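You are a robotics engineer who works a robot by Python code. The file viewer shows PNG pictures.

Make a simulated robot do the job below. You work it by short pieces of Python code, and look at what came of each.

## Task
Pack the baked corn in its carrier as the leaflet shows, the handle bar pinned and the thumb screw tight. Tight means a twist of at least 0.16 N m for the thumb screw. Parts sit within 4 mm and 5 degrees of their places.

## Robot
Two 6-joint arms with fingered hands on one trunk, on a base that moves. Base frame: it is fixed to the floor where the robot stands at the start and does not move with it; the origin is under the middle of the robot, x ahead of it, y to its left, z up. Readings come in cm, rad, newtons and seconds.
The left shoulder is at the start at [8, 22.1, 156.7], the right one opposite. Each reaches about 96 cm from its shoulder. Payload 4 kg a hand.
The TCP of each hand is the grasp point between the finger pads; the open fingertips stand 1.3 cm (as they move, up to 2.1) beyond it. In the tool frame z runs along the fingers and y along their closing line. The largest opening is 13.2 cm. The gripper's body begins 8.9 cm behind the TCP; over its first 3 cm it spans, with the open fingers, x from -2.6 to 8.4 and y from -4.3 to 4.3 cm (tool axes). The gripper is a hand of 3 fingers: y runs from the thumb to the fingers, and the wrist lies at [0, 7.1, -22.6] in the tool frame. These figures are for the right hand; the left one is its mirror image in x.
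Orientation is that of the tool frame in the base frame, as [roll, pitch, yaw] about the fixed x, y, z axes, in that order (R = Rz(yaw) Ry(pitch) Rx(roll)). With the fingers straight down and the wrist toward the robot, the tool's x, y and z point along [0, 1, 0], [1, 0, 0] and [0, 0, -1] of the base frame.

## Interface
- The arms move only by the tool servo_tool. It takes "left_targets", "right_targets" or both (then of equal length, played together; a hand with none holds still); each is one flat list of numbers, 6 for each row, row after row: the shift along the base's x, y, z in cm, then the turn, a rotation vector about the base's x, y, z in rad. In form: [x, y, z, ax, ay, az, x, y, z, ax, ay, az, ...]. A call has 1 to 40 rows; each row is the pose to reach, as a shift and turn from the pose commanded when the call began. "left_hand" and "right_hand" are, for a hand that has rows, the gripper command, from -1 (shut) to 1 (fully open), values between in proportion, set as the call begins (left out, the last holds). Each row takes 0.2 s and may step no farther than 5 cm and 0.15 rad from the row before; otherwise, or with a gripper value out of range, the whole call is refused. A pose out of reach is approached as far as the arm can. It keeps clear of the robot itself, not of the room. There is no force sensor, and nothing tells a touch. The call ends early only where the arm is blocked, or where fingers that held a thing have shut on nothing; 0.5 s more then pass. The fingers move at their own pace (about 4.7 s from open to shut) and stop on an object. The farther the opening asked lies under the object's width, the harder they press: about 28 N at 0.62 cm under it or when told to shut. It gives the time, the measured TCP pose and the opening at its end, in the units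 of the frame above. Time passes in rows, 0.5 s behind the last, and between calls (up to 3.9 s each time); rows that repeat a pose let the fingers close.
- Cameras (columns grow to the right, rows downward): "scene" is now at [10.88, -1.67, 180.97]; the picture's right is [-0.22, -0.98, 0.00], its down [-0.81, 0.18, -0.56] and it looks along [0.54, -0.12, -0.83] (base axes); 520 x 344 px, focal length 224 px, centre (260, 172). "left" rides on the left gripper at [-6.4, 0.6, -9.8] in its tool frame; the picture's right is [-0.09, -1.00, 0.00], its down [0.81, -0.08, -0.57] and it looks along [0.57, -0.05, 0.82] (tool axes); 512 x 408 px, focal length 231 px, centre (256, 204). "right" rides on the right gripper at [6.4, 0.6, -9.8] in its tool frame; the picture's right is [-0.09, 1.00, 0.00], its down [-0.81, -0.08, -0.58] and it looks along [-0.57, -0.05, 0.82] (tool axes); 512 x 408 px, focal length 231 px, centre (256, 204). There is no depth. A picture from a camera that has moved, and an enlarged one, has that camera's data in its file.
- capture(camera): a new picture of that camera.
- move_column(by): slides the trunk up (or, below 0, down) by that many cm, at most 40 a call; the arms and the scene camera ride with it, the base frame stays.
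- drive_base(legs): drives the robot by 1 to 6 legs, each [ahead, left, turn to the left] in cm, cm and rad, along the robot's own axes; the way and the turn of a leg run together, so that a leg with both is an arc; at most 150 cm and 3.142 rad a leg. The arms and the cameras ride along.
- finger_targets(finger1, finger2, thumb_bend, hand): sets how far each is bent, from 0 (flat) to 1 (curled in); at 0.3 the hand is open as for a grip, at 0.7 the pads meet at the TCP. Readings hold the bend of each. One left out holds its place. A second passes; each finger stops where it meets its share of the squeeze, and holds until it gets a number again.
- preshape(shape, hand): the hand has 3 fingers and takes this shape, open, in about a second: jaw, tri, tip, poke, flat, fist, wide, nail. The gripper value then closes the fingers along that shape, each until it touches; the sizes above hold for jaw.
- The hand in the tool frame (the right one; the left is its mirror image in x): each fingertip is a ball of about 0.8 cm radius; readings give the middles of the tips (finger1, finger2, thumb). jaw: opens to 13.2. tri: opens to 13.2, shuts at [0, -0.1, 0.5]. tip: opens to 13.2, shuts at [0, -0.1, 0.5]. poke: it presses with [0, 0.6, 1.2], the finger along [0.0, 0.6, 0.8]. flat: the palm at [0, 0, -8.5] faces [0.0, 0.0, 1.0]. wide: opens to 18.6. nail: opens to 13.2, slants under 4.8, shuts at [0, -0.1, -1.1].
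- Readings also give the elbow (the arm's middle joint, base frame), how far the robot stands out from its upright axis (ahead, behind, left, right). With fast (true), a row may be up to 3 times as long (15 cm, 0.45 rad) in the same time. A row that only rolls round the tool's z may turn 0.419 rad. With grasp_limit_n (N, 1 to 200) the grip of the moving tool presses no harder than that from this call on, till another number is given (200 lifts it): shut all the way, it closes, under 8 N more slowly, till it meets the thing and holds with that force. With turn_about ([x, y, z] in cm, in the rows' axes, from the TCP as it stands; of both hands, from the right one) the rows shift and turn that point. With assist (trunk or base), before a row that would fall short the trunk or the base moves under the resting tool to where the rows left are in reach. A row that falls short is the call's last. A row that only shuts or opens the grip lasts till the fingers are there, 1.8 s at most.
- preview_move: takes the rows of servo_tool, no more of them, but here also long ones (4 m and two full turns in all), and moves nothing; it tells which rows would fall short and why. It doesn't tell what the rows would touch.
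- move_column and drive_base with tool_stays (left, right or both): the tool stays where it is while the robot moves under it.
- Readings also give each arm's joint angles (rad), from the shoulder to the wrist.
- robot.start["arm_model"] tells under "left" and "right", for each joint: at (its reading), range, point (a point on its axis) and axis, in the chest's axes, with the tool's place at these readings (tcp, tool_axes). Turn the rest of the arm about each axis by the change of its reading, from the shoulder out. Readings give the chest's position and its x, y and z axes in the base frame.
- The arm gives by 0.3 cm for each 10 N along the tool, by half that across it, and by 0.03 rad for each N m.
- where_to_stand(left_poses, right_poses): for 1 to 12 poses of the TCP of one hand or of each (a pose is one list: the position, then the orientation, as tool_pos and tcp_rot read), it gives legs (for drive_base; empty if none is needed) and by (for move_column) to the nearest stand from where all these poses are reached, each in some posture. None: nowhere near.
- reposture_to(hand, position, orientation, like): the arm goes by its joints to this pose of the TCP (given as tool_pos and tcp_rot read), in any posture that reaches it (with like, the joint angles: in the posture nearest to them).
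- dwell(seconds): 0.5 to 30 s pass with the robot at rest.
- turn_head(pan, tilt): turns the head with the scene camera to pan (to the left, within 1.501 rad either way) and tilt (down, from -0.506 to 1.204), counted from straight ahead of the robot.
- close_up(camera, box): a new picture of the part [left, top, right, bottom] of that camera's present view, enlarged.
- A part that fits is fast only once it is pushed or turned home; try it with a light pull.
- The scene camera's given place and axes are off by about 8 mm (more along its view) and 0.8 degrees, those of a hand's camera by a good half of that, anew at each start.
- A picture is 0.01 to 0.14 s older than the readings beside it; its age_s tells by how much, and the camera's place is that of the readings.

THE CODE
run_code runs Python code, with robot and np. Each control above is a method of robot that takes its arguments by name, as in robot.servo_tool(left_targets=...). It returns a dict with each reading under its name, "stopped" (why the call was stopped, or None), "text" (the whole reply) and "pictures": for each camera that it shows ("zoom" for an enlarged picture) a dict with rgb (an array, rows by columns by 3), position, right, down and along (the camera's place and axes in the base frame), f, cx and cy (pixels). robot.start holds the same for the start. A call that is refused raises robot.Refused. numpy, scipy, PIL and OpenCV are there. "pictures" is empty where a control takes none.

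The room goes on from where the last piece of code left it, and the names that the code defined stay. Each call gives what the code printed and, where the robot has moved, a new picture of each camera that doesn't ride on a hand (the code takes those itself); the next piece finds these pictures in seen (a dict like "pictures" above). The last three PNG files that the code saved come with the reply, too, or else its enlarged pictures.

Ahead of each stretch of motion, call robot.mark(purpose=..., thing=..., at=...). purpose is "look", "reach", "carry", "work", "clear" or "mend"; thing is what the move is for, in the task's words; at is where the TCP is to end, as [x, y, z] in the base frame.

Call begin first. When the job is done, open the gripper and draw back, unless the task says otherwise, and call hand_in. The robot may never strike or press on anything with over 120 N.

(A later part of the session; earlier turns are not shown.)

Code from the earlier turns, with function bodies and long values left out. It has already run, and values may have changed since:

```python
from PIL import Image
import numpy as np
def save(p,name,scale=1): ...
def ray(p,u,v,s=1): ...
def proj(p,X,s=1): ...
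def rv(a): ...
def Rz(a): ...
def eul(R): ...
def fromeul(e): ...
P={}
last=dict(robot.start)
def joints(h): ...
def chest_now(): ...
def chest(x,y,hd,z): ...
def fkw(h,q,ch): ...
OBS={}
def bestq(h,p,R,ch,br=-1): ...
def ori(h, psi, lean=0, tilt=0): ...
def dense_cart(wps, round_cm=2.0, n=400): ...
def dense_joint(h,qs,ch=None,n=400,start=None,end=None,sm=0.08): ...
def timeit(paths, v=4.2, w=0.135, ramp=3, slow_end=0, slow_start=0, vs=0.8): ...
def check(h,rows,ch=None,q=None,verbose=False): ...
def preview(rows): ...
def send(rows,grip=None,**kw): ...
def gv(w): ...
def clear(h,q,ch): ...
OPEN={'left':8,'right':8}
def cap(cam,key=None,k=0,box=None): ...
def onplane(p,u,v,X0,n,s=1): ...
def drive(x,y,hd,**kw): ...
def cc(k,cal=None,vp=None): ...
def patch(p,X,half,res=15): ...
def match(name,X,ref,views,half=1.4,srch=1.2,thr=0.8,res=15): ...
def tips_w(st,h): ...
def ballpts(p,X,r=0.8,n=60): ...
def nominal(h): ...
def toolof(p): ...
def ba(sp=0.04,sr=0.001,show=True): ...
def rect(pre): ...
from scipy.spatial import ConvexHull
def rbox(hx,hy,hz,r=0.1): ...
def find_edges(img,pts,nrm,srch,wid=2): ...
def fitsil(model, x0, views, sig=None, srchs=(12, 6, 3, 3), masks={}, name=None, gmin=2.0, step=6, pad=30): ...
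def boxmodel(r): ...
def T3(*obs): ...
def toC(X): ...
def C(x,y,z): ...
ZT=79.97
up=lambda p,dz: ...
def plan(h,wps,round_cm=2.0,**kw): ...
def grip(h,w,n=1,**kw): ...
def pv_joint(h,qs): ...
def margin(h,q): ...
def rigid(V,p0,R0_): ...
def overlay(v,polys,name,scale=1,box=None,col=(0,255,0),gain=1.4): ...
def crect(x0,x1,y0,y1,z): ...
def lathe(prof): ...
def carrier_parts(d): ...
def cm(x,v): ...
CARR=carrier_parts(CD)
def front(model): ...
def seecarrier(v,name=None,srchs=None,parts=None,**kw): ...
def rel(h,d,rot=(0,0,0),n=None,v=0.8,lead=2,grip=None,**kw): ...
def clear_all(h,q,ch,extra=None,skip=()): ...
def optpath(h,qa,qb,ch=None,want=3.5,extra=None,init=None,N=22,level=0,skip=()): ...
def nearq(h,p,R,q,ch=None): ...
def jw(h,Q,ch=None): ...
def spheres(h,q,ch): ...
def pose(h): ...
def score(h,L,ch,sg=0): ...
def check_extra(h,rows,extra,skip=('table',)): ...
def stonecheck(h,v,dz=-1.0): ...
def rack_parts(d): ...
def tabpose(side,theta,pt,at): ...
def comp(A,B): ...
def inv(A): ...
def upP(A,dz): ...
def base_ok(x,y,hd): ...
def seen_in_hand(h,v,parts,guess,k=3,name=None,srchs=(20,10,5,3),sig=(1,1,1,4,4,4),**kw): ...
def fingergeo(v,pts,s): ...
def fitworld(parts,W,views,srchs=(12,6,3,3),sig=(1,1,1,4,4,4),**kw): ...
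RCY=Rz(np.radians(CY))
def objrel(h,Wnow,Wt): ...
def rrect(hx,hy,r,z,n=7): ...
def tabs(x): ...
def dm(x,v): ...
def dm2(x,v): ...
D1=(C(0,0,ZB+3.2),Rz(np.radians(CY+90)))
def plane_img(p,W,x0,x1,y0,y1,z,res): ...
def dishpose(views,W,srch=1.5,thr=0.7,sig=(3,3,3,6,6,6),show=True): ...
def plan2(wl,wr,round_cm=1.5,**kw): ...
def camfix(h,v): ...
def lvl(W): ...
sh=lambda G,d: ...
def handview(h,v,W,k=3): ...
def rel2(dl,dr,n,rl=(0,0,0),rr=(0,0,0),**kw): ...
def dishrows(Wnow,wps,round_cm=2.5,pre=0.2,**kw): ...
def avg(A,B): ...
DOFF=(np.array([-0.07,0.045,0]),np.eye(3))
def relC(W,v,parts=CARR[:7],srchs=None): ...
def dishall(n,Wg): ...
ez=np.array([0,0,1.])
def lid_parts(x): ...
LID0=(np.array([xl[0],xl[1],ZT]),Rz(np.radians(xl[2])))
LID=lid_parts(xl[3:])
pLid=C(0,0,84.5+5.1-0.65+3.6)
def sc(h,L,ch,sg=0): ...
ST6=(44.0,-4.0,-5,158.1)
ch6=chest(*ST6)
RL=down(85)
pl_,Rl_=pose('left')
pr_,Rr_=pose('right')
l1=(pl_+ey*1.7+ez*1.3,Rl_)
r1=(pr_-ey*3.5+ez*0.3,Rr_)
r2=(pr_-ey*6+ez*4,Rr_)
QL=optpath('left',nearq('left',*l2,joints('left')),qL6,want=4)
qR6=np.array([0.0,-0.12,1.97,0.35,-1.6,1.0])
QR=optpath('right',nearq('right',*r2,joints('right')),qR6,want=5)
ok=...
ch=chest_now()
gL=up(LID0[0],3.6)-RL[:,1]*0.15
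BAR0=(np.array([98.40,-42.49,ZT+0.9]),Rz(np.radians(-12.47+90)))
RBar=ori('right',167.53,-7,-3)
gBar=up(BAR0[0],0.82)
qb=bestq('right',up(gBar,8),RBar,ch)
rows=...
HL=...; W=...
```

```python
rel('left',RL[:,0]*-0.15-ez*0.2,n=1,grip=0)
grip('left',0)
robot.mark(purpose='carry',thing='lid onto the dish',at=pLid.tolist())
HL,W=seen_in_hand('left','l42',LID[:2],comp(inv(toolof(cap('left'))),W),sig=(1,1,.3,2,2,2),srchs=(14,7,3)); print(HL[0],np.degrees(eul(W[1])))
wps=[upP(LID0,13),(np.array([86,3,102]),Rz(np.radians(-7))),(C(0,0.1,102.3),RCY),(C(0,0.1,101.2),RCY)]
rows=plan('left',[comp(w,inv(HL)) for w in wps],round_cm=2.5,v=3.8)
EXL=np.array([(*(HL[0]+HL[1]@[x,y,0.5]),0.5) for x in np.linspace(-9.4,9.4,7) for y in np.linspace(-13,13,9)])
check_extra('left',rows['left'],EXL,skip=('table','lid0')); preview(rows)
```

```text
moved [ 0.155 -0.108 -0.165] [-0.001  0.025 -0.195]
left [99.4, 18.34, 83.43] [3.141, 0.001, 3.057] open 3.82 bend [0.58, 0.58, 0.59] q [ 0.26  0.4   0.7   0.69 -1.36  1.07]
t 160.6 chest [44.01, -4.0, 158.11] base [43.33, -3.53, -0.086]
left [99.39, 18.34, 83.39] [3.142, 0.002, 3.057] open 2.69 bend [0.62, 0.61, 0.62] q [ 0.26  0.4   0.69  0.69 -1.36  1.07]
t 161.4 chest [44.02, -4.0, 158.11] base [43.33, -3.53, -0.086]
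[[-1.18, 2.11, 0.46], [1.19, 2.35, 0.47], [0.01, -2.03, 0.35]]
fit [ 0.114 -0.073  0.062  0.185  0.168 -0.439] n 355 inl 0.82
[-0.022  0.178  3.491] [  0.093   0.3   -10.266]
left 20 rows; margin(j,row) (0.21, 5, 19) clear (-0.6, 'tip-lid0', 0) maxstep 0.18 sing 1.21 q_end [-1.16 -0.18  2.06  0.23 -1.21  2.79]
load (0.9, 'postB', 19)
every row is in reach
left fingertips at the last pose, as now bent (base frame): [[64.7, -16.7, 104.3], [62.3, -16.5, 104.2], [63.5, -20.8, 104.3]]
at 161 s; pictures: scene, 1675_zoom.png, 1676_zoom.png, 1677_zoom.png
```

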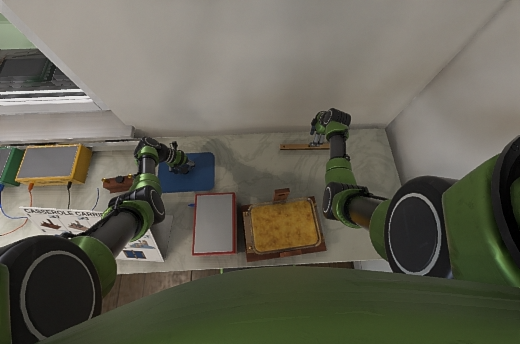

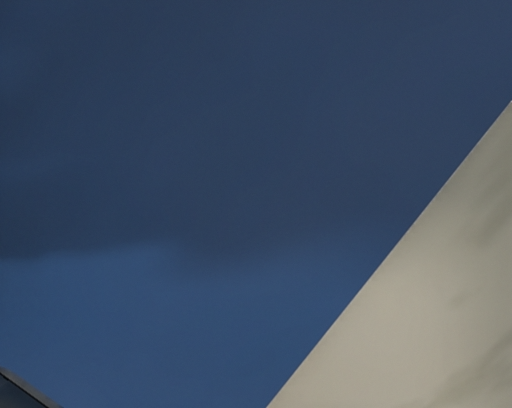

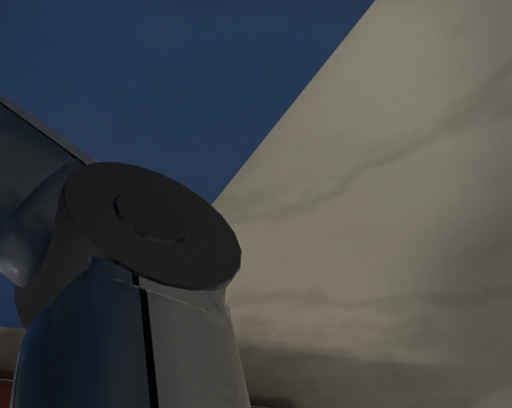

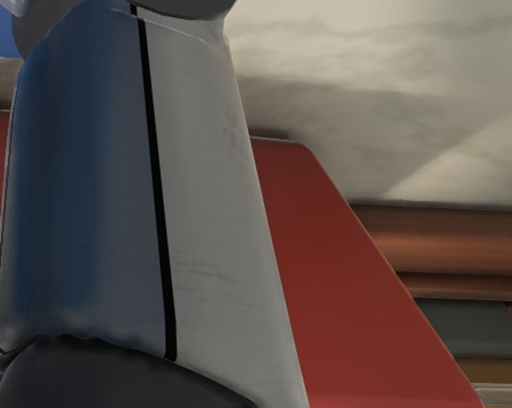

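```python
OBS.pop('lid0')
cap('scene','s42',6,[225,170,345,268]); Ws=dishpose(['s42'],D1); WDISH=relC(comp(Ws,DOFF),'s42')
wps=[upP(LID0,13),(np.array([86,3,102.5]),Rz(np.radians(-7))),(C(0,0.1,102.5),RCY)]
rows=plan('left',[comp(w,inv(HL)) for w in wps],round_cm=2.5,v=3.6,ramp=4); send(rows)
def lidcheck(n,HL):
    HL,W=seen_in_hand('left','l%d'%n,LID[:2],HL,sig=(1,1,.5,3,3,3),srchs=(20,10,5,3)); print(HL[0],toC(W[0]),np.degrees(eul(W[1])))
    cap('scene','s%d'%n,6,[215,160,350,268]); W2=fitworld(LID[:1],W,['s%d'%n],srchs=(8,4,3),sig=(1,1,.05,.1,.1,2)); W2=relC(W2,'s%d'%n)
    return HL,W,W2
HL,W,W2=lidcheck(43,HL); save(P['l43'],'a.png',0.5); save(P['s43'],'b.png')
```

```text
dish ['s42'] 119 med 0.07 [ 63.574 -18.626  84.407] [-0.156 -0.144 84.167]
fit [-0.034  0.006 -0.016 -0.058 -0.057  0.035] n 333 inl 0.84
    s42 in carrier [ 0.078  0.112 84.423] [-0.094 -0.196 90.031]
left 22 rows; margin(j,row) (0.2, 5, 21) clear (6.0, 'tip-postB', 17) maxstep 0.16 sing 1.25 q_end [-1.16 -0.17  2.09  0.22 -1.25  2.8 ]
left err [0.008 0.156 0.119] [-0.037 -0.004 -0.166]
left [63.49, -18.73, 106.16] [-3.139, 0.005, 3.129] open 2.69 bend [0.62, 0.61, 0.62] q [-1.16 -0.18  2.1   0.22 -1.25  2.8 ]
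t 167.1 chest [43.8, -3.93, 158.03] base [43.33, -3.53, -0.086]
fit [ 0.23   0.015  0.217 -1.003 -1.014 -1.465] n 326 inl 0.65
[-0.253  0.196  3.276] [  0.179   0.298 102.786] [-0.886 -1.17  -7.546]
fit [-0.357  0.063 -0.06   0.008  0.015  1.645] n 195 inl 0.82
 -> [ 63.324 -18.463 102.726] [-0.879 -1.154 -5.901]
fit [-0.019  0.006 -0.096 -0.034 -0.074  0.086] n 207 inl 0.69
    s43 in carrier [ -0.132   0.31  102.823] [-0.853 -1.077 -0.089]
at 167 s; pictures: scene, a.png, b.png
```

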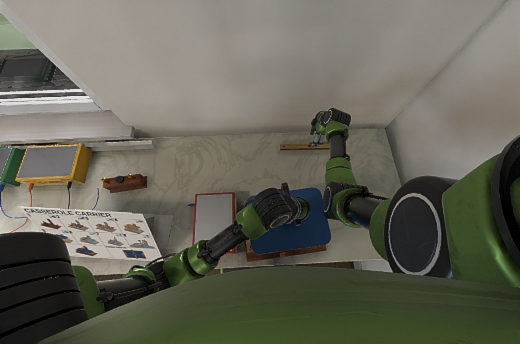

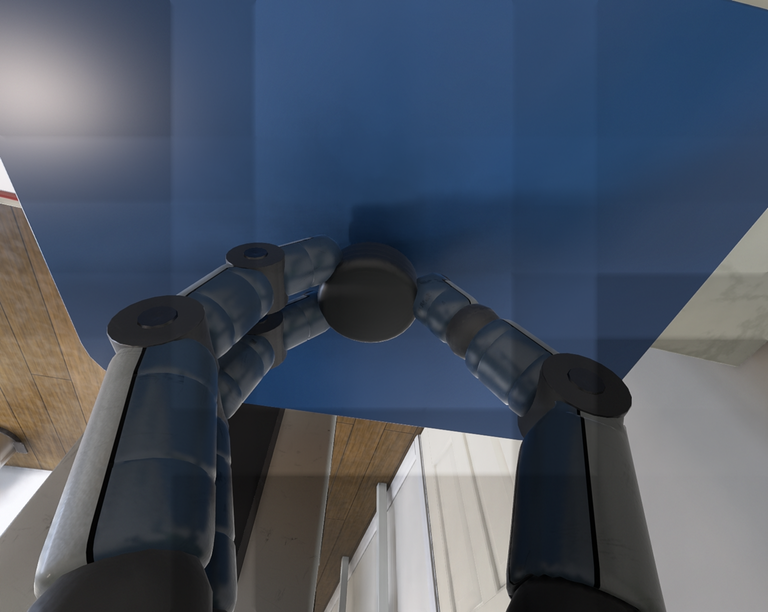

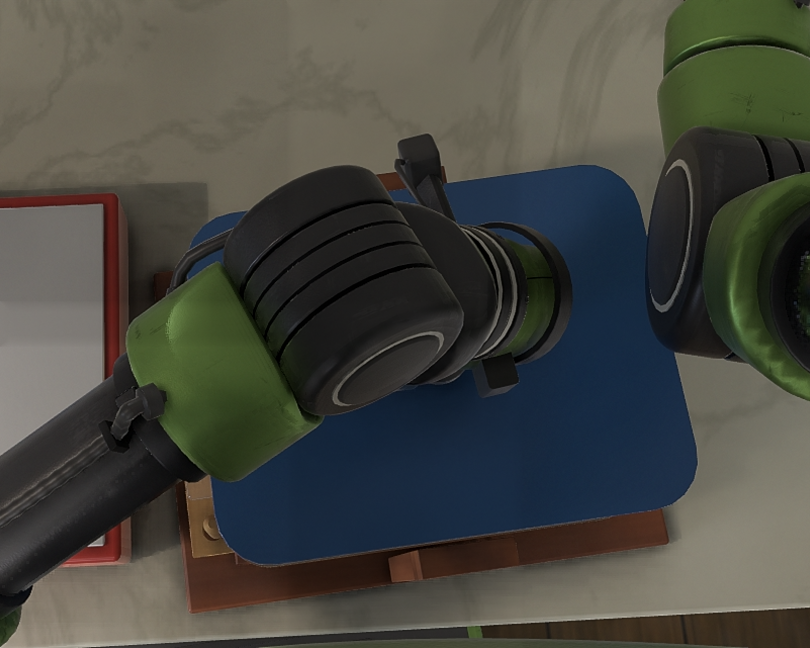

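```python
Wa=fitworld(LID[:1],(C(-0.1,0.3,102.6),RCY),['l43'],srchs=(20,10,5,3),sig=(1,1,1,3,3,3),name='a.png'); print(toC(Wa[0]))
Wb=fitworld(LID[:1],Wa,['l43','s43'],srchs=(8,4,3),sig=(1,1,1,3,3,3),name='b.png'); print(toC(Wb[0]))
```

```text
fit [ 0.748 -0.612  0.184  0.781  1.528 -3.228] n 248 inl 0.92
 -> [ 64.152 -19.108 102.784] [ 0.574  1.616 -9.119]
[  0.707  -0.232 102.784]
fit [ 0.001  0.011 -0.    -0.044 -0.008  0.017] n 309 inl 0.78
 -> [ 64.153 -19.098 102.784] [ 0.532  1.602 -9.103]
[  0.707  -0.221 102.784]
at 167 s; pictures: a.png, b.png
```

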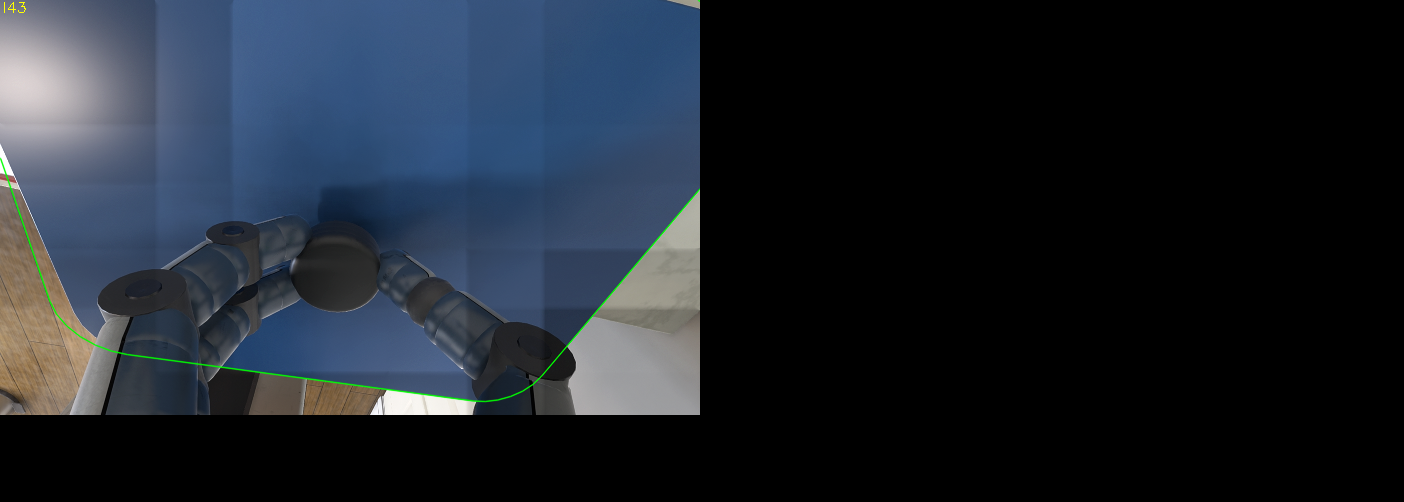

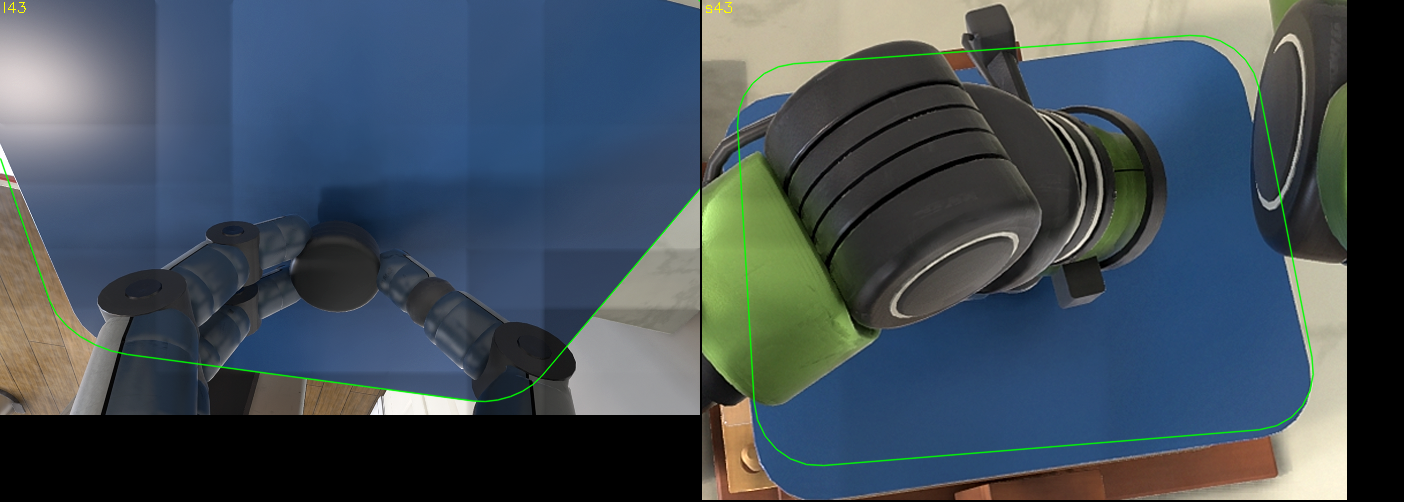

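```python
import io,contextlib
def silscore(parts,W,views):
    n=0;tot=0
    for v in views:
        p=cc(v); H,W_=p['rgb'].shape[:2]
        for b in parts:
            V=b@W[1].T+W[0]
            if ((V-p['position'])@p['along']).min()<0.7: continue
            uv=proj(p,V); uv=uv[ConvexHull(uv).vertices]; B=np.roll(uv,-1,0); L=np.linalg.norm(B-uv,axis=1); S=np.r_[0,np.cumsum(L)]; s_=np.arange(3,S[-1],6); j=np.searchsorted(S,s_,'right')-1; t=((s_-S[j])/L[j])[:,None]
            pt=uv[j]*(1-t)+B[j]*t; d=(B[j]-uv[j])/L[j][:,None]; nr=np.c_[d[:,1],-d[:,0]]; ok=(pt[:,0]>3)&(pt[:,0]<W_-3)&(pt[:,1]>3)&(pt[:,1]<H-3)
            if not ok.any(): continue
            off,g=find_edges(p['rgb'],pt[ok],nr[ok],4); n+=((g>2)*np.exp(-off**2/3)).sum(); tot+=ok.sum()
    return n,tot
def multifit(parts,W,views,starts,pivot=None,**kw):
    best=None
    for s_ in starts:
        dR=rv(np.radians(s_[3:])); pv=W[0] if pivot is None else pivot
        with contextlib.redirect_stdout(io.StringIO()): Wf=fitworld(parts,(pv+dR@(W[0]-pv)+s_[:3],dR@W[1]),views,**kw)
        sc_=silscore(parts,Wf,views)
        if best is None or sc_[0]>best[0][0]: best=(sc_,Wf)
    print('best %.0f/%d'%best[0],toC(best[1][0]),np.degrees(eul(RCY.T@best[1][1]))); return best[1]
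st=[np.array([0,0,0,a,b,0.]) for a in(-3,0,3) for b in(-3,0,3)]
Wb=multifit(LID[:2],(C(0,0.25,102.6),RCY),['l43','s43'],st,pivot=C(0,0.25,105.6),srchs=(16,8,4,3))
Wa=multifit(LID[:2],Wb,['l43'],[np.zeros(6)],srchs=(8,4,3),name='a.png')
W2=relC(fitworld(LID[:1],Wa,['s43'],srchs=(8,4,3),sig=(1,1,.03,.03,.03,2)),'s43')
```

```text
best 405/743 [ -0.11    0.262 102.587] [-2.151 -1.182  0.216]
best 300/451 [ -0.051   0.212 102.586] [-1.971 -0.958 -0.071]
fit [-0.194  0.173  0.011 -0.    -0.005  0.488] n 197 inl 0.71
 -> [ 63.25  -18.415 102.597] [-1.97  -0.963 -5.482]
fit [-0.019  0.006 -0.096 -0.034 -0.074  0.086] n 207 inl 0.69
    s43 in carrier [ -0.211   0.35  102.694] [-1.944 -0.887  0.331]
at 167 s; pictures: a.png
```

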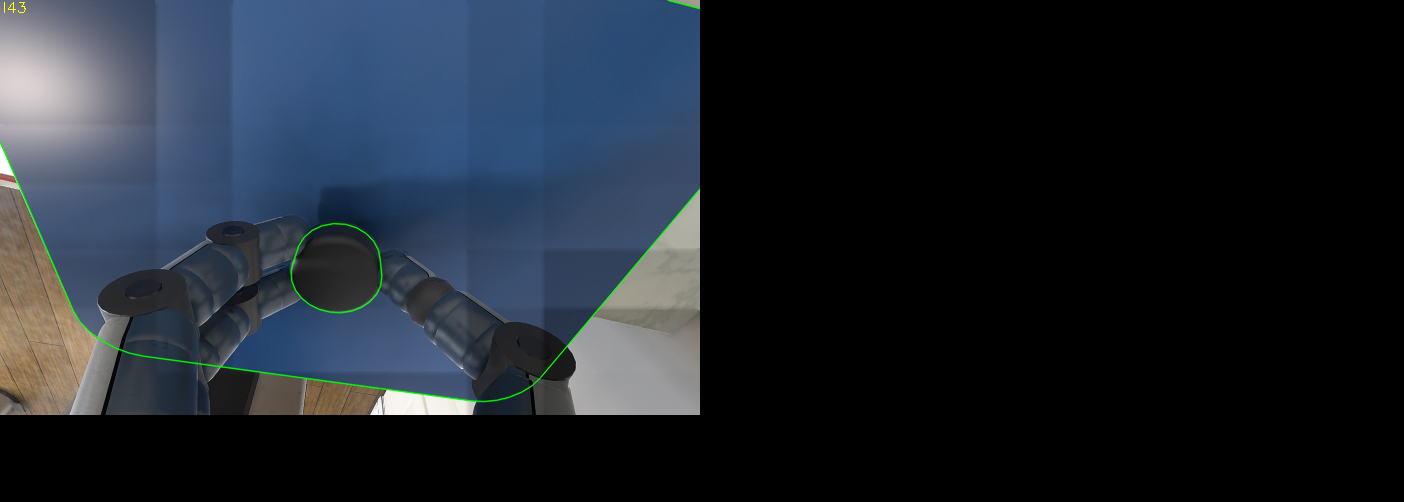

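```python
HL=comp(inv(toolof(P['l43'])),Wa)
Wn=(C(-0.11,0.26,102.6),RCY@fromeul(np.radians([-2.05,-1.05,0.1]))); G=comp(inv(Wn),pose('left'))
rows=plan('left',[comp((C(0.02,0.1,101.2),RCY),G),comp((C(0.02,0.1,90.4),RCY),G)],round_cm=0.4,v=2.2); send(rows)
cap('left','l44',3); cap('scene','s44',6,[215,160,350,268])
Wa=multifit(LID[:2],comp(toolof(P['l44']),HL),['l44'],[s_/3 for s_ in st],srchs=(12,6,3)); Wa=relC(Wa,'l44')
W2=relC(fitworld(LID[:1],Wa,['s44'],srchs=(8,4,3),sig=(1,1,.03,.03,.03,2)),'s44')
save(P['l44'],'a.png',0.5); save(P['s44'],'b.png')
```

```text
left 8 rows; margin(j,row) (0.21, 5, 0) clear (2.7, 'cam-postB', 7) maxstep 0.06 sing 0.96 q_end [-1.15 -0.16  1.73  0.27 -0.96  2.7 ]
left err [ 0.092 -0.076 -0.064] [ 0.298 -0.16   0.039]
left [63.8, -19.09, 93.85] [3.101, -0.006, 3.129] open 2.66 bend [0.63, 0.61, 0.62] q [-1.16 -0.16  1.73  0.26 -0.96  2.72]
t 169.1 chest [43.8, -3.94, 158.03] base [43.33, -3.53, -0.086]
best 279/449 [ 0.121 -0.017 90.351] [ 0.675 -0.171 -0.113]
fit [-0.032 -0.046  0.028  0.06   0.169  0.182] n 182 inl 0.76
    l44 in carrier [ 0.117  0.039 90.323] [ 0.634 -0.345 -0.295]
fit [-0.214  0.113  0.022 -0.001 -0.004  0.378] n 198 inl 0.75
 -> [ 63.379 -18.664  90.345] [ 0.633 -0.35  -5.816]
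fit [-0.009 -0.019 -0.028 -0.105 -0.125  0.052] n 291 inl 0.78
    s44 in carrier [-0.076  0.133 90.374] [ 0.724 -0.215  0.031]
at 169 s; pictures: scene, a.png, b.png
```

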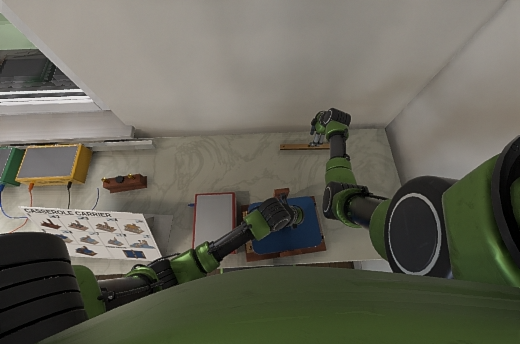

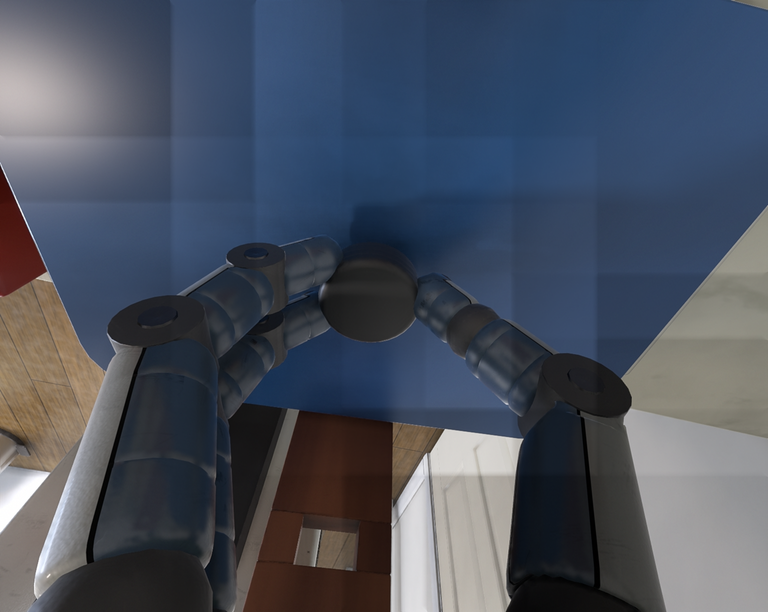

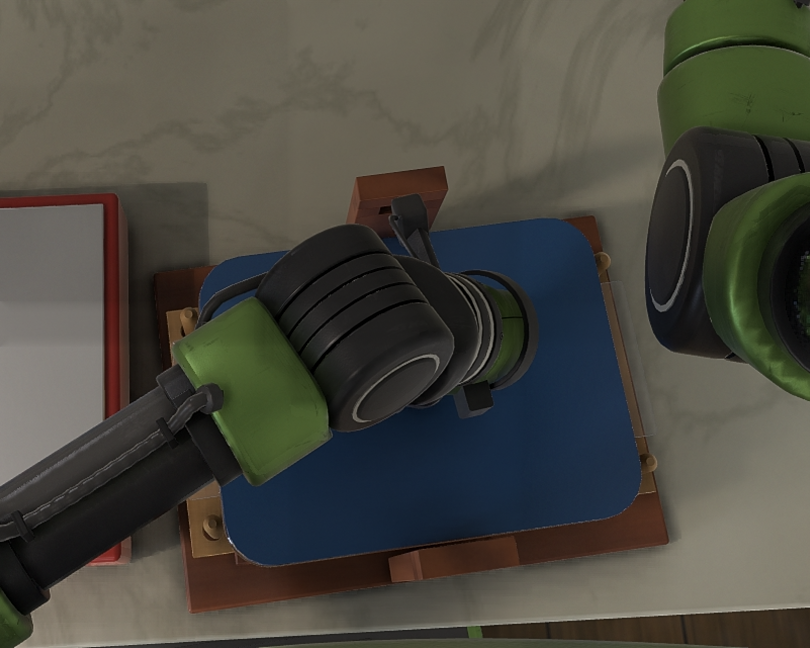

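```python
cap('left','l44z',6,[160,270,275,408])
rel('left',[0,0.04,-1.6],[-0.6,0.25,0.1],n=4)
cap('left','l45',3); Wa=multifit(LID[:2],comp(toolof(P['l45']),HL),['l45'],[s_/3 for s_ in st],srchs=(12,6,3)); Wa=relC(Wa,'l45')
save(P['l44z'],'a.png'); save(cap('right','r45',3),'b.png',0.6)
```

```text
moved [-0.071 -0.023 -1.25 ] [-0.916  0.329  0.012]
left [63.66, -19.19, 92.64] [3.118, -0.013, 3.128] open 2.68 bend [0.63, 0.61, 0.62] q [-1.15 -0.16  1.69  0.28 -0.91  2.69]
t 170.2 chest [43.82, -4.03, 158.11] base [43.33, -3.53, -0.086]
best 273/449 [ 0.117 -0.008 89.128] [ 0.174  0.033 -0.169]
fit [ 0.023 -0.044  0.031  0.011 -0.047  0.085] n 208 inl 0.72
    l45 in carrier [ 0.097  0.036 89.097] [ 0.159  0.078 -0.254]
at 170 s; pictures: scene, a.png, b.png
```

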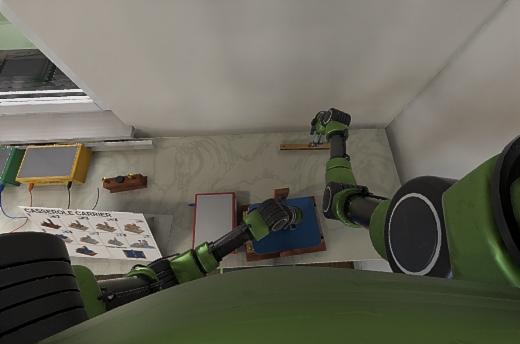

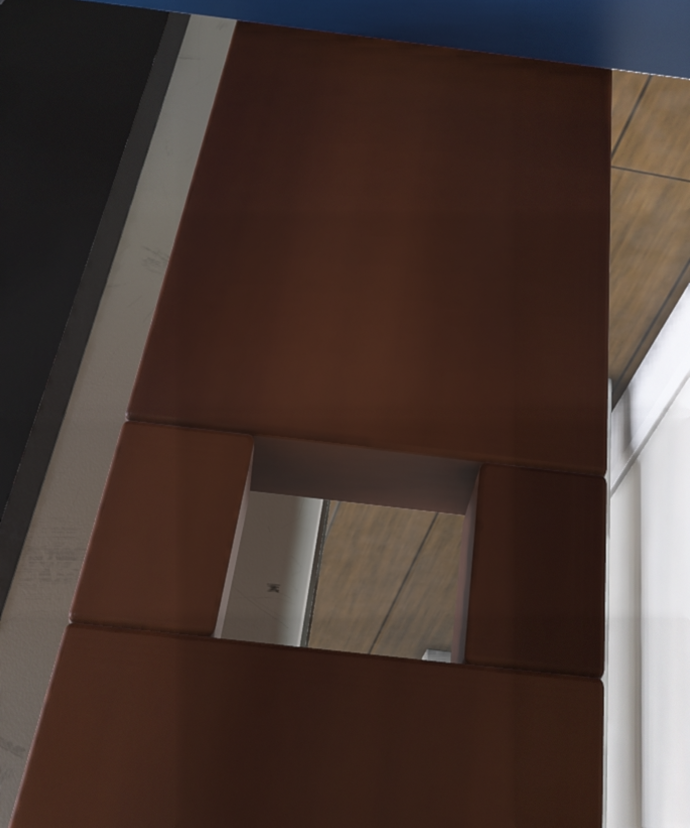

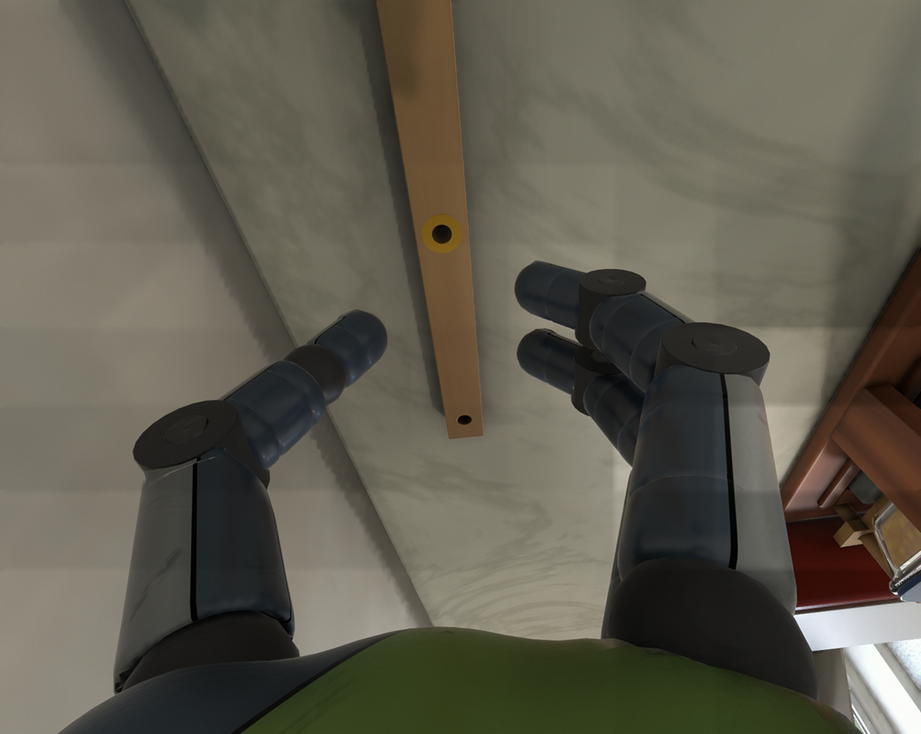

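```python
import inspect
for k,v in OBS.items(): print(k,np.round(v[0],1),np.round(v[1],1))
print(list(P.keys()))
print(len(CARR)); 
for c_ in CARR: print(type(c_), np.array(c_).shape if not isinstance(c_,tuple) else None, np.round(np.min(c_,0),2), np.round(np.max(c_,0),2))
print(last['text'] if 'text' in last else last)
print(gBar,RBar,BAR0)
save(cap('scene','s50',k=2),'a.png',1)
save(cap('right','r50',k=2),'b.png',1)
save(cap('left','l50',k=2),'c.png',1)
```

```text
table [88.5 26.5 78. ] [ 31.5 107.    2. ]
backwall [122.9 -22.6 130. ] [ 10. 300. 130.]
rightwall [-13.8 -75.2 130. ] [300.  10. 130.]
red [71.3  8.6 84. ] [12.5  8.5  4.2]
postF [ 52.4 -17.7  90.2] [ 0.9  2.8 10.3]
postB [ 74.5 -19.9  90.2] [ 0.9  2.8 10.3]
leaflet [74.9 50.4 93.2] [ 0.5 21.3 15.3]
sill [136.2 105.1  87.5] [ 4.5 66.5  2. ]
dwFL [58.2 -3.8 85. ] [0.6 0.6 5. ]
dwFR [ 55.2 -32.4  85. ] [0.6 0.6 5. ]
dwBL [71.7 -5.2 85. ] [0.6 0.6 5. ]
dwBR [ 68.8 -33.8  85. ] [0.6 0.6 5. ]
dish [ 63.5 -18.8  87. ] [ 9.9 13.6  2.6]
holder [99.4 46.  83. ] [2.  8.5 3. ]
pins [99.4 46.  85. ] [0.8 6.3 5. ]
yellow [115.  77.  84.] [ 8.5 12.5  4.2]
strip [128.1  94.4  82. ] [ 1.5 64.   2.1]
rack [ 63.5 -18.8  82.3] [ 8.3 16.   2.1]
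tabs [ 63.5 -18.8  89.1] [ 5.2 15.7  0.4]
['s0', 'l1', 'r1', 's1', 'r1z', 'l2', 'r2', 's2', 'r2z', 'l2z', 'r3', 'l3', 's3', 'r3z', 'l3z', 'r0', 'r3t', 'l3t', 'r4', 'r4z', 'r5', 's5', 'l5', 'r6', 'l6', 'r7', 's7', 'r8', 'l9', 'r10', 's10', 'r11', 'l12', 's12', 'l12z', 'l13', 's13', 'l14', 'l15', 's15', 's16', 'r17', 'l17', 'r18', 'l18', 'r19', 'l19', 'r20', 'l20', 'r21', 'l21', 'r22', 'l22', 's22', 'l22b', 'r23', 'r24', 's24', 'l24', 'r25', 's25', 'l25', 's26', 'l26', 'l27', 'r27', 'l28', 'r28', 'l28z', 'r28z', 'l29', 'r29', 'r30', 'l31', 'r31', 'l32', 'r32', 'l33', 'r33', 'l34', 'r34', 'l35', 'r35', 's35', 'l36', 'r36', 's36', 'l37', 'r37', 's37', 'l38', 'r38', 's38', 's39', 's40', 'r40', 'l41', 'l42', 's42', 'l43', 's43', 'l44', 's44', 'l44z', 'l45', 'r45']
13
<class 'numpy.ndarray'> (200, 3) [-12.   -16.97   0.  ] [12.   16.97  1.22]
<class 'numpy.ndarray'> (200, 3) [-11.86  -2.79   1.22] [-10.27   2.79  20.53]
<class 'numpy.ndarray'> (200, 3) [10.27 -2.79  1.22] [11.86  2.79 20.53]
<class 'numpy.ndarray'> (72, 3) [ -7.42 -15.02   1.22] [ -6.2 -13.8  10. ]
<class 'numpy.ndarray'> (72, 3) [-7.42 13.8   1.22] [-6.2  15.02 10.  ]
<class 'numpy.ndarray'> (72, 3) [  6.2  -15.02   1.22] [  7.42 -13.8   10.  ]
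<class 'numpy.ndarray'> (72, 3) [ 6.2  13.8   1.22] [ 7.42 15.02 10.  ]
<class 'numpy.ndarray'> (200, 3) [ -8.16 -13.36   1.22] [  8.16 -10.64   1.96]
<class 'numpy.ndarray'> (200, 3) [-8.16 -5.36  1.22] [ 8.16 -2.64  1.96]
<class 'numpy.ndarray'> (200, 3) [-8.16  2.64  1.22] [8.16 5.36 1.96]
<class 'numpy.ndarray'> (200, 3) [-8.16 10.64  1.22] [ 8.16 13.36  1.96]
<class 'numpy.ndarray'> (200, 3) [ -9.36 -13.36   1.22] [-8.16 13.36  1.96]
<class 'numpy.ndarray'> (200, 3) [  8.16 -13.36   1.22] [ 9.36 13.36  1.96]
time_s: 170.2
left_tool_pos: [63.66, -19.19, 92.64]
left_tcp_rot: [3.118, -0.013, 3.128]
left_opening: 2.68
left_shape: jaw
left_bend: [0.63, 0.61, 0.62]
left_fingertips: [[-1.24, 1.96, 0.41], [1.19, 2.35, 0.47], [0.01, -2.02, 0.36]]
left_joint angles: [-1.152, -0.161, 0.0, 1.693, 0.284, -0.911, 2.693]
left_elbow: [52.58, 19.7, 120.33]
right_tool_pos: [98.32, -42.7, 89.56]
right_tcp_rot: [3.085, 0.124, -1.788]
right_opening: 4.07
right_shape: jaw
right_bend: [0.58, 0.58, 0.58]
right_fingertips: [[1.25, 2.8, 0.51], [-1.23, 2.79, 0.47], [-0.04, -2.97, 0.44]]
right_joint angles: [0.311, 0.246, 0.0, 1.134, 0.291, -0.777, 2.861]
right_elbow: [61.59, -31.28, 122.64]
left joints allow a turn about the tool's z of: [1.92, -0.175]
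trunk travel left (down, up): [-83.3, 0.7]
robot x, y, heading: [43.33, -3.53, -0.086]
stands out: [64.9, 29.0, 31.5, 44.5]
chest position: [43.82, -4.03, 158.11]
chest axes: [[0.9965, -0.084, -0.0014], [0.084, 0.9965, 0.0005], [0.0014, -0.0006, 1.0]]
head pan, tilt: [-0.15, 1.201]
[ 98.4  -42.49  81.69] [[-0.214 -0.976 -0.025]
 [-0.969  0.209  0.13 ]
 [-0.122  0.052 -0.991]] (array([ 98.4 , -42.49,  80.87]), array([[ 0.216, -0.976,  0.   ],
       [ 0.976,  0.216,  0.   ],
       [ 0.   ,  0.   ,  1.   ]]))
at 170 s; pictures: a.png, b.png, c.png
```

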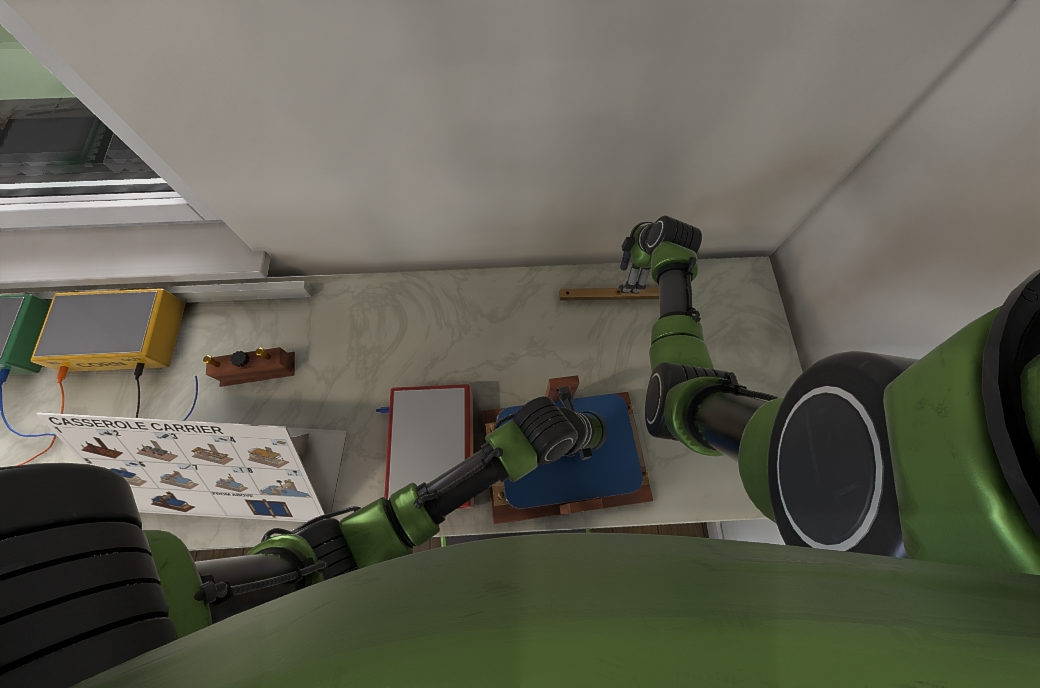

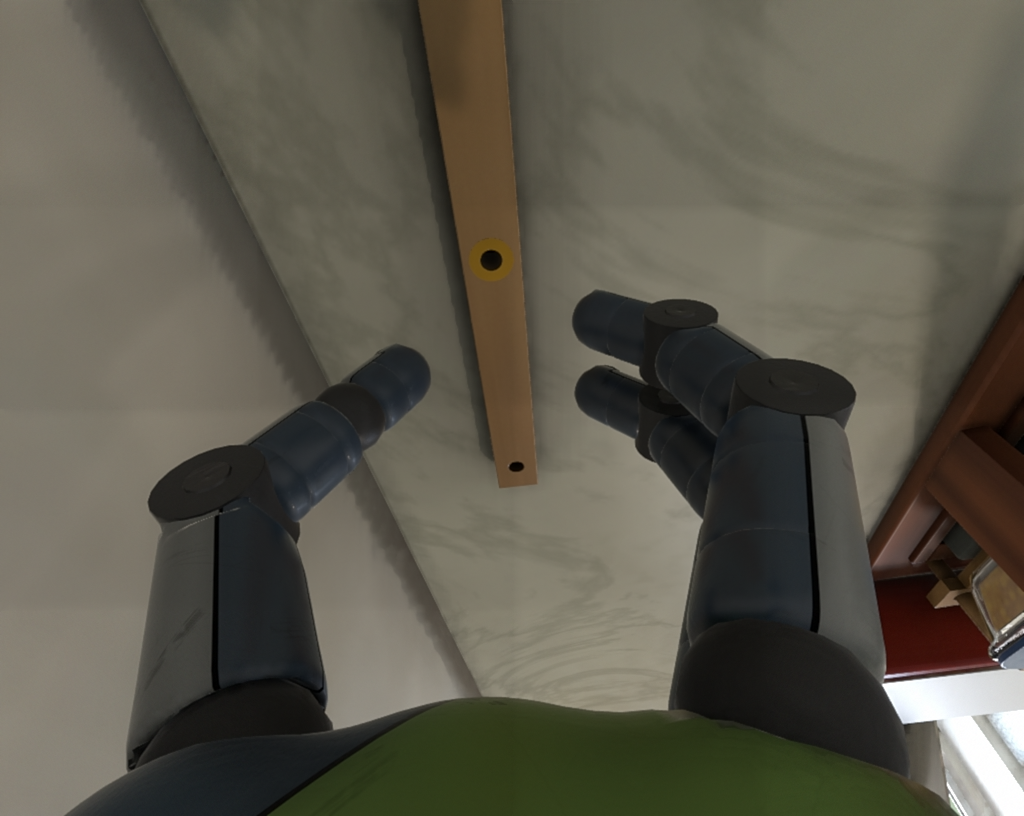

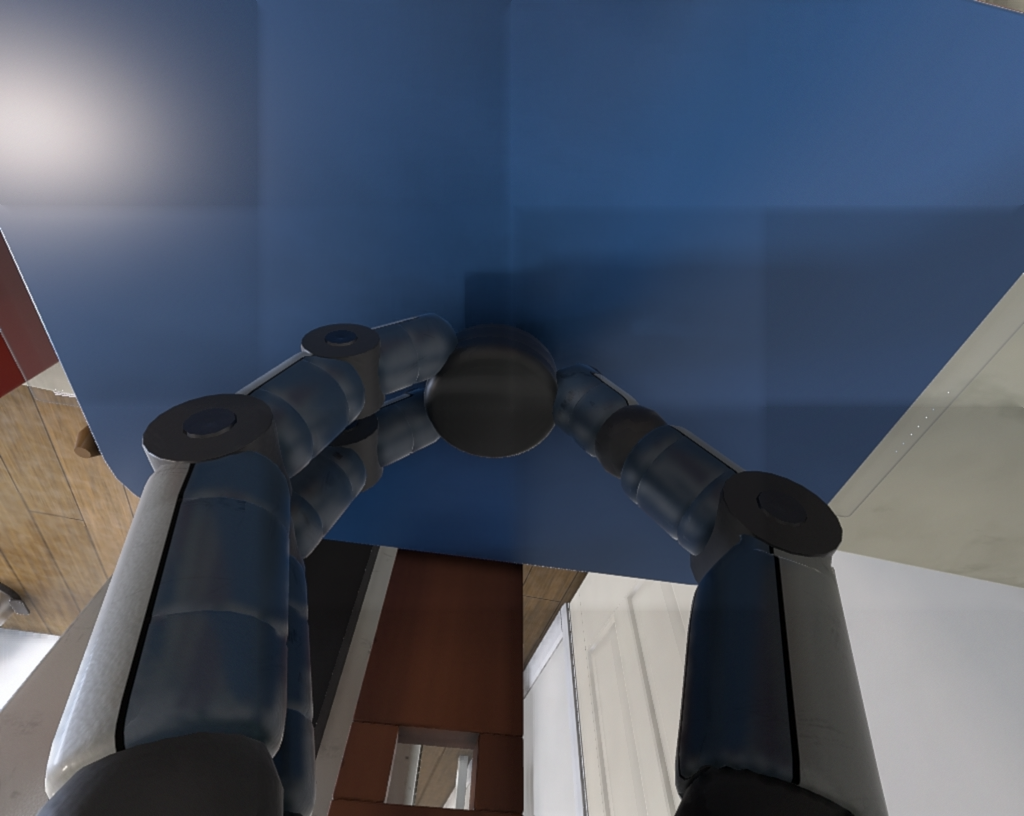

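```python
p=cap('scene','s51',k=6,box=[10,195,180,270]); print(p['rgb'].shape); save(p,'a.png',1.5)
```

```text
(450, 1020, 3)
at 170 s; pictures: a.png
```

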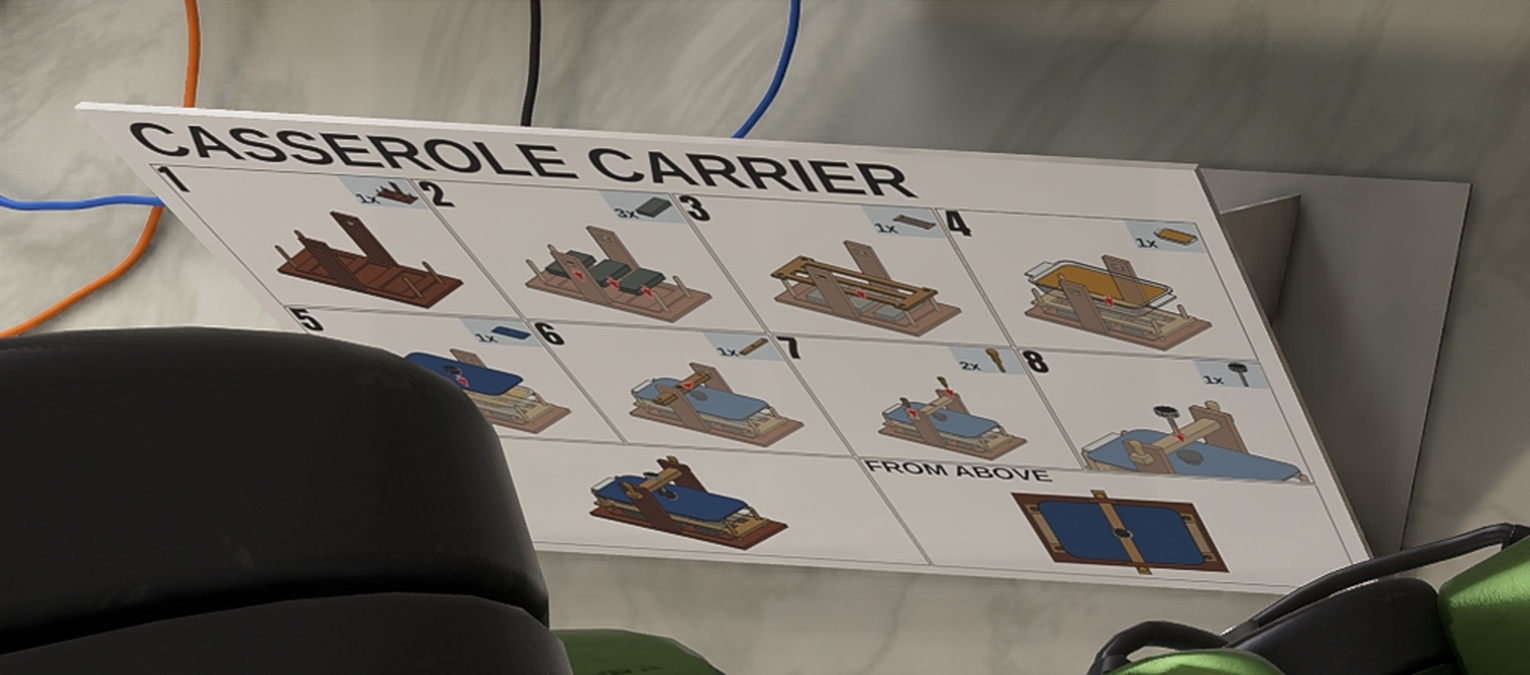

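```python
p=cap('left','l50z',k=6,box=[150,330,280,408]); print(p['rgb'].shape)
im=(p['rgb'].astype(float)*2.2).clip(0,255).astype(np.uint8); Image.fromarray(im).resize((1560,936),Image.LANCZOS).save('a.png')
im=(P['l44z']['rgb'].astype(float)*2.0).clip(0,255).astype(np.uint8); print(im.shape); Image.fromarray(im).save('b.png')
```

```text
(468, 780, 3)
(828, 690, 3)
at 170 s; pictures: a.png, b.png
```

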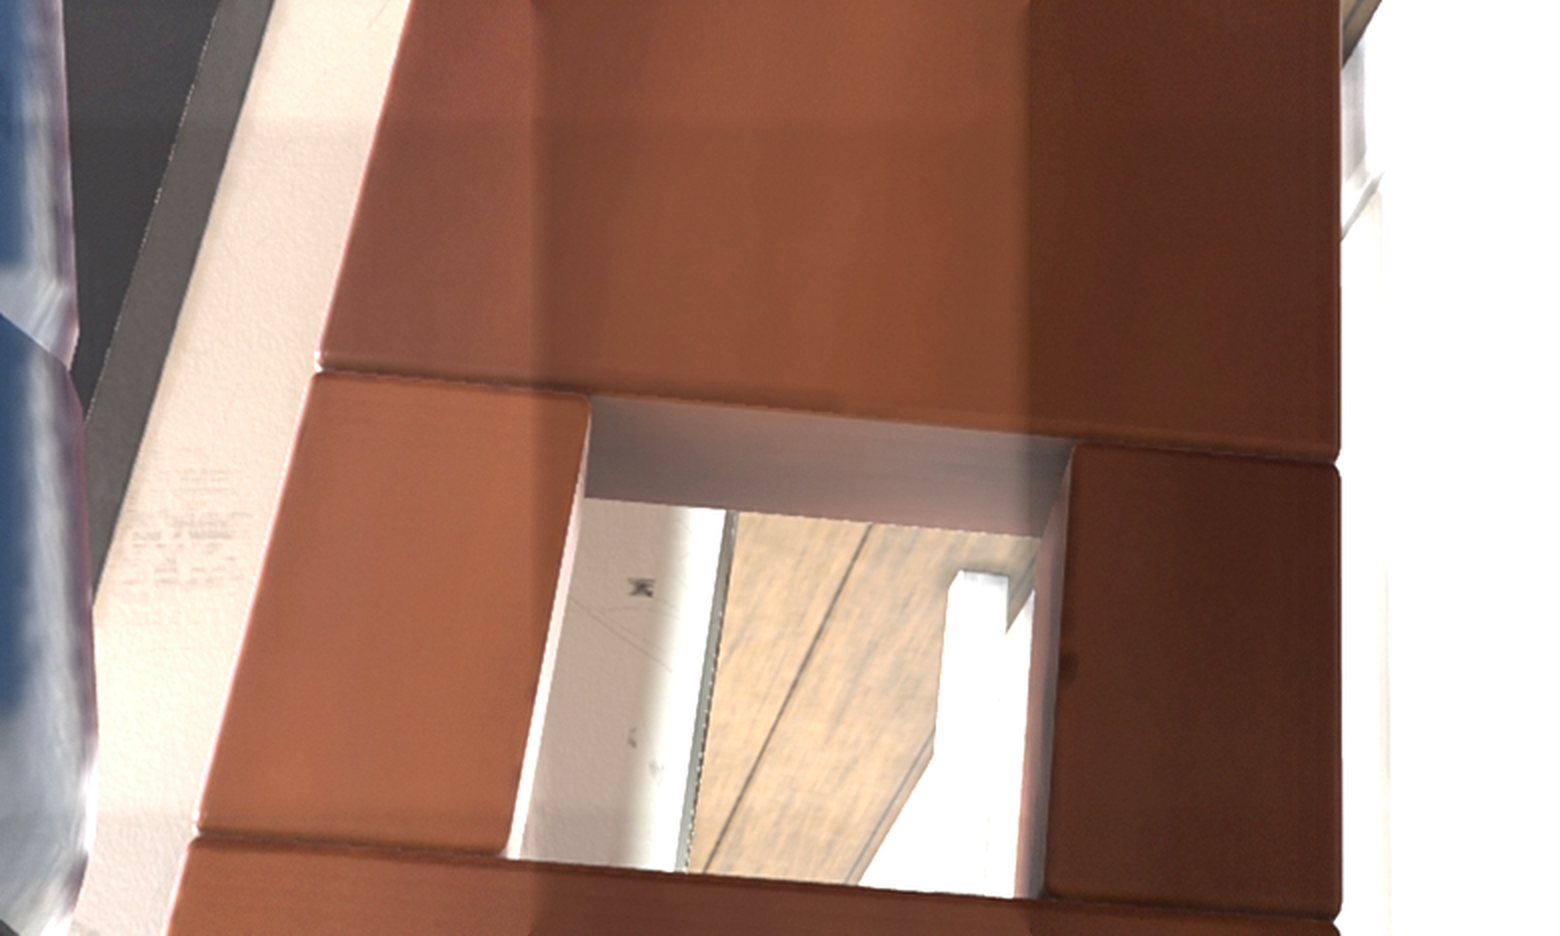

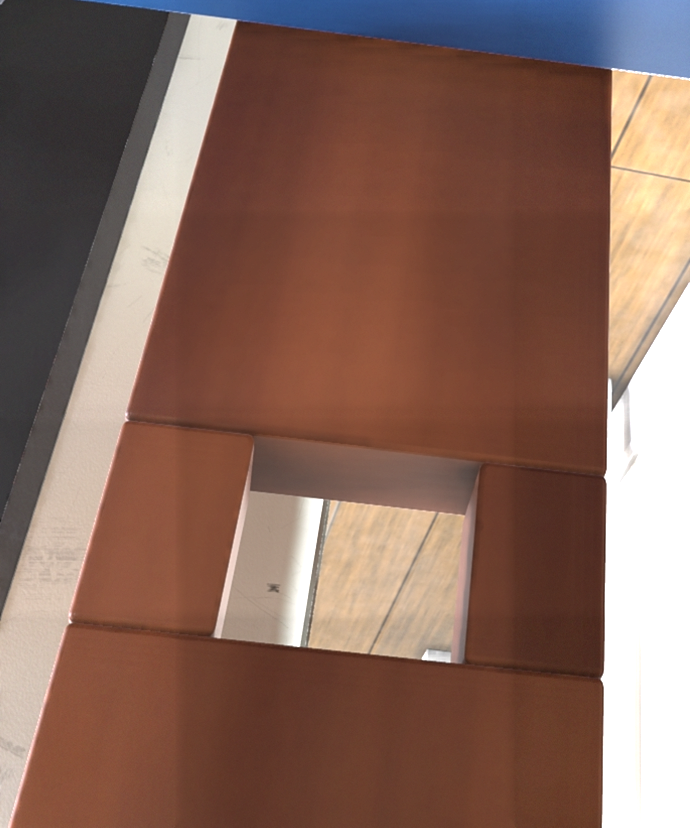

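```python
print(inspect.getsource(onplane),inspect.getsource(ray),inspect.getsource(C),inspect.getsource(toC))
exC=RCY[:,0]
def onx(v,u,w,xc,s=1):
    o,d=ray(cc(v),u/s,w/s); p0=C(xc,0,0); t=((p0-o)@exC)/(d@exC); return toC(o+t*d)
for v,s,pts in(('l50z',2,[(590,394),(1075,441),(1043,898),(503,857),(314,371),(1340,461),(1340,921),(194,836)]),('l44z',1,[(253,436),(481,463),(464,663),(215,637),(126,421),(606,476),(603,679),(68,624)])):
    print(v); 
    for u,w in pts: print('  ',onx(v,u,w,-10.27,s))
print(onx('l50z',586,497,-11.86,2),onx('l50z',1041,538,-11.86,2))
```

```text
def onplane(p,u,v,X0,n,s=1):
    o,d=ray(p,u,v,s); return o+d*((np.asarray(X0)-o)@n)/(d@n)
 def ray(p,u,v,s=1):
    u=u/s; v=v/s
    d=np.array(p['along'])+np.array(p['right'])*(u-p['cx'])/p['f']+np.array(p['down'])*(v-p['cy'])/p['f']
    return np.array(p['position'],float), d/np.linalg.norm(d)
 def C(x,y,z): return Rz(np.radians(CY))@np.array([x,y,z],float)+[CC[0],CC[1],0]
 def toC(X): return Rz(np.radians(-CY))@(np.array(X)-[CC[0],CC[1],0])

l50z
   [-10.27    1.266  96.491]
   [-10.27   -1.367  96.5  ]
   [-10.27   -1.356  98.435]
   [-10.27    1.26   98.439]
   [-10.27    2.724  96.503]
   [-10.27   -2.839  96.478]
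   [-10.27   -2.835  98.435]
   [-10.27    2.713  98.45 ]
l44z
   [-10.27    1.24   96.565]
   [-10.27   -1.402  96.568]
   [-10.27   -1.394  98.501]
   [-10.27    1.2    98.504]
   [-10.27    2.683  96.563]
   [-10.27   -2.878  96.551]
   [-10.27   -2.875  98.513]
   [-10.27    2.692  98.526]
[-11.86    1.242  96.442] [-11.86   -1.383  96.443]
at 170 s; pictures: none, as the robot has not moved
```

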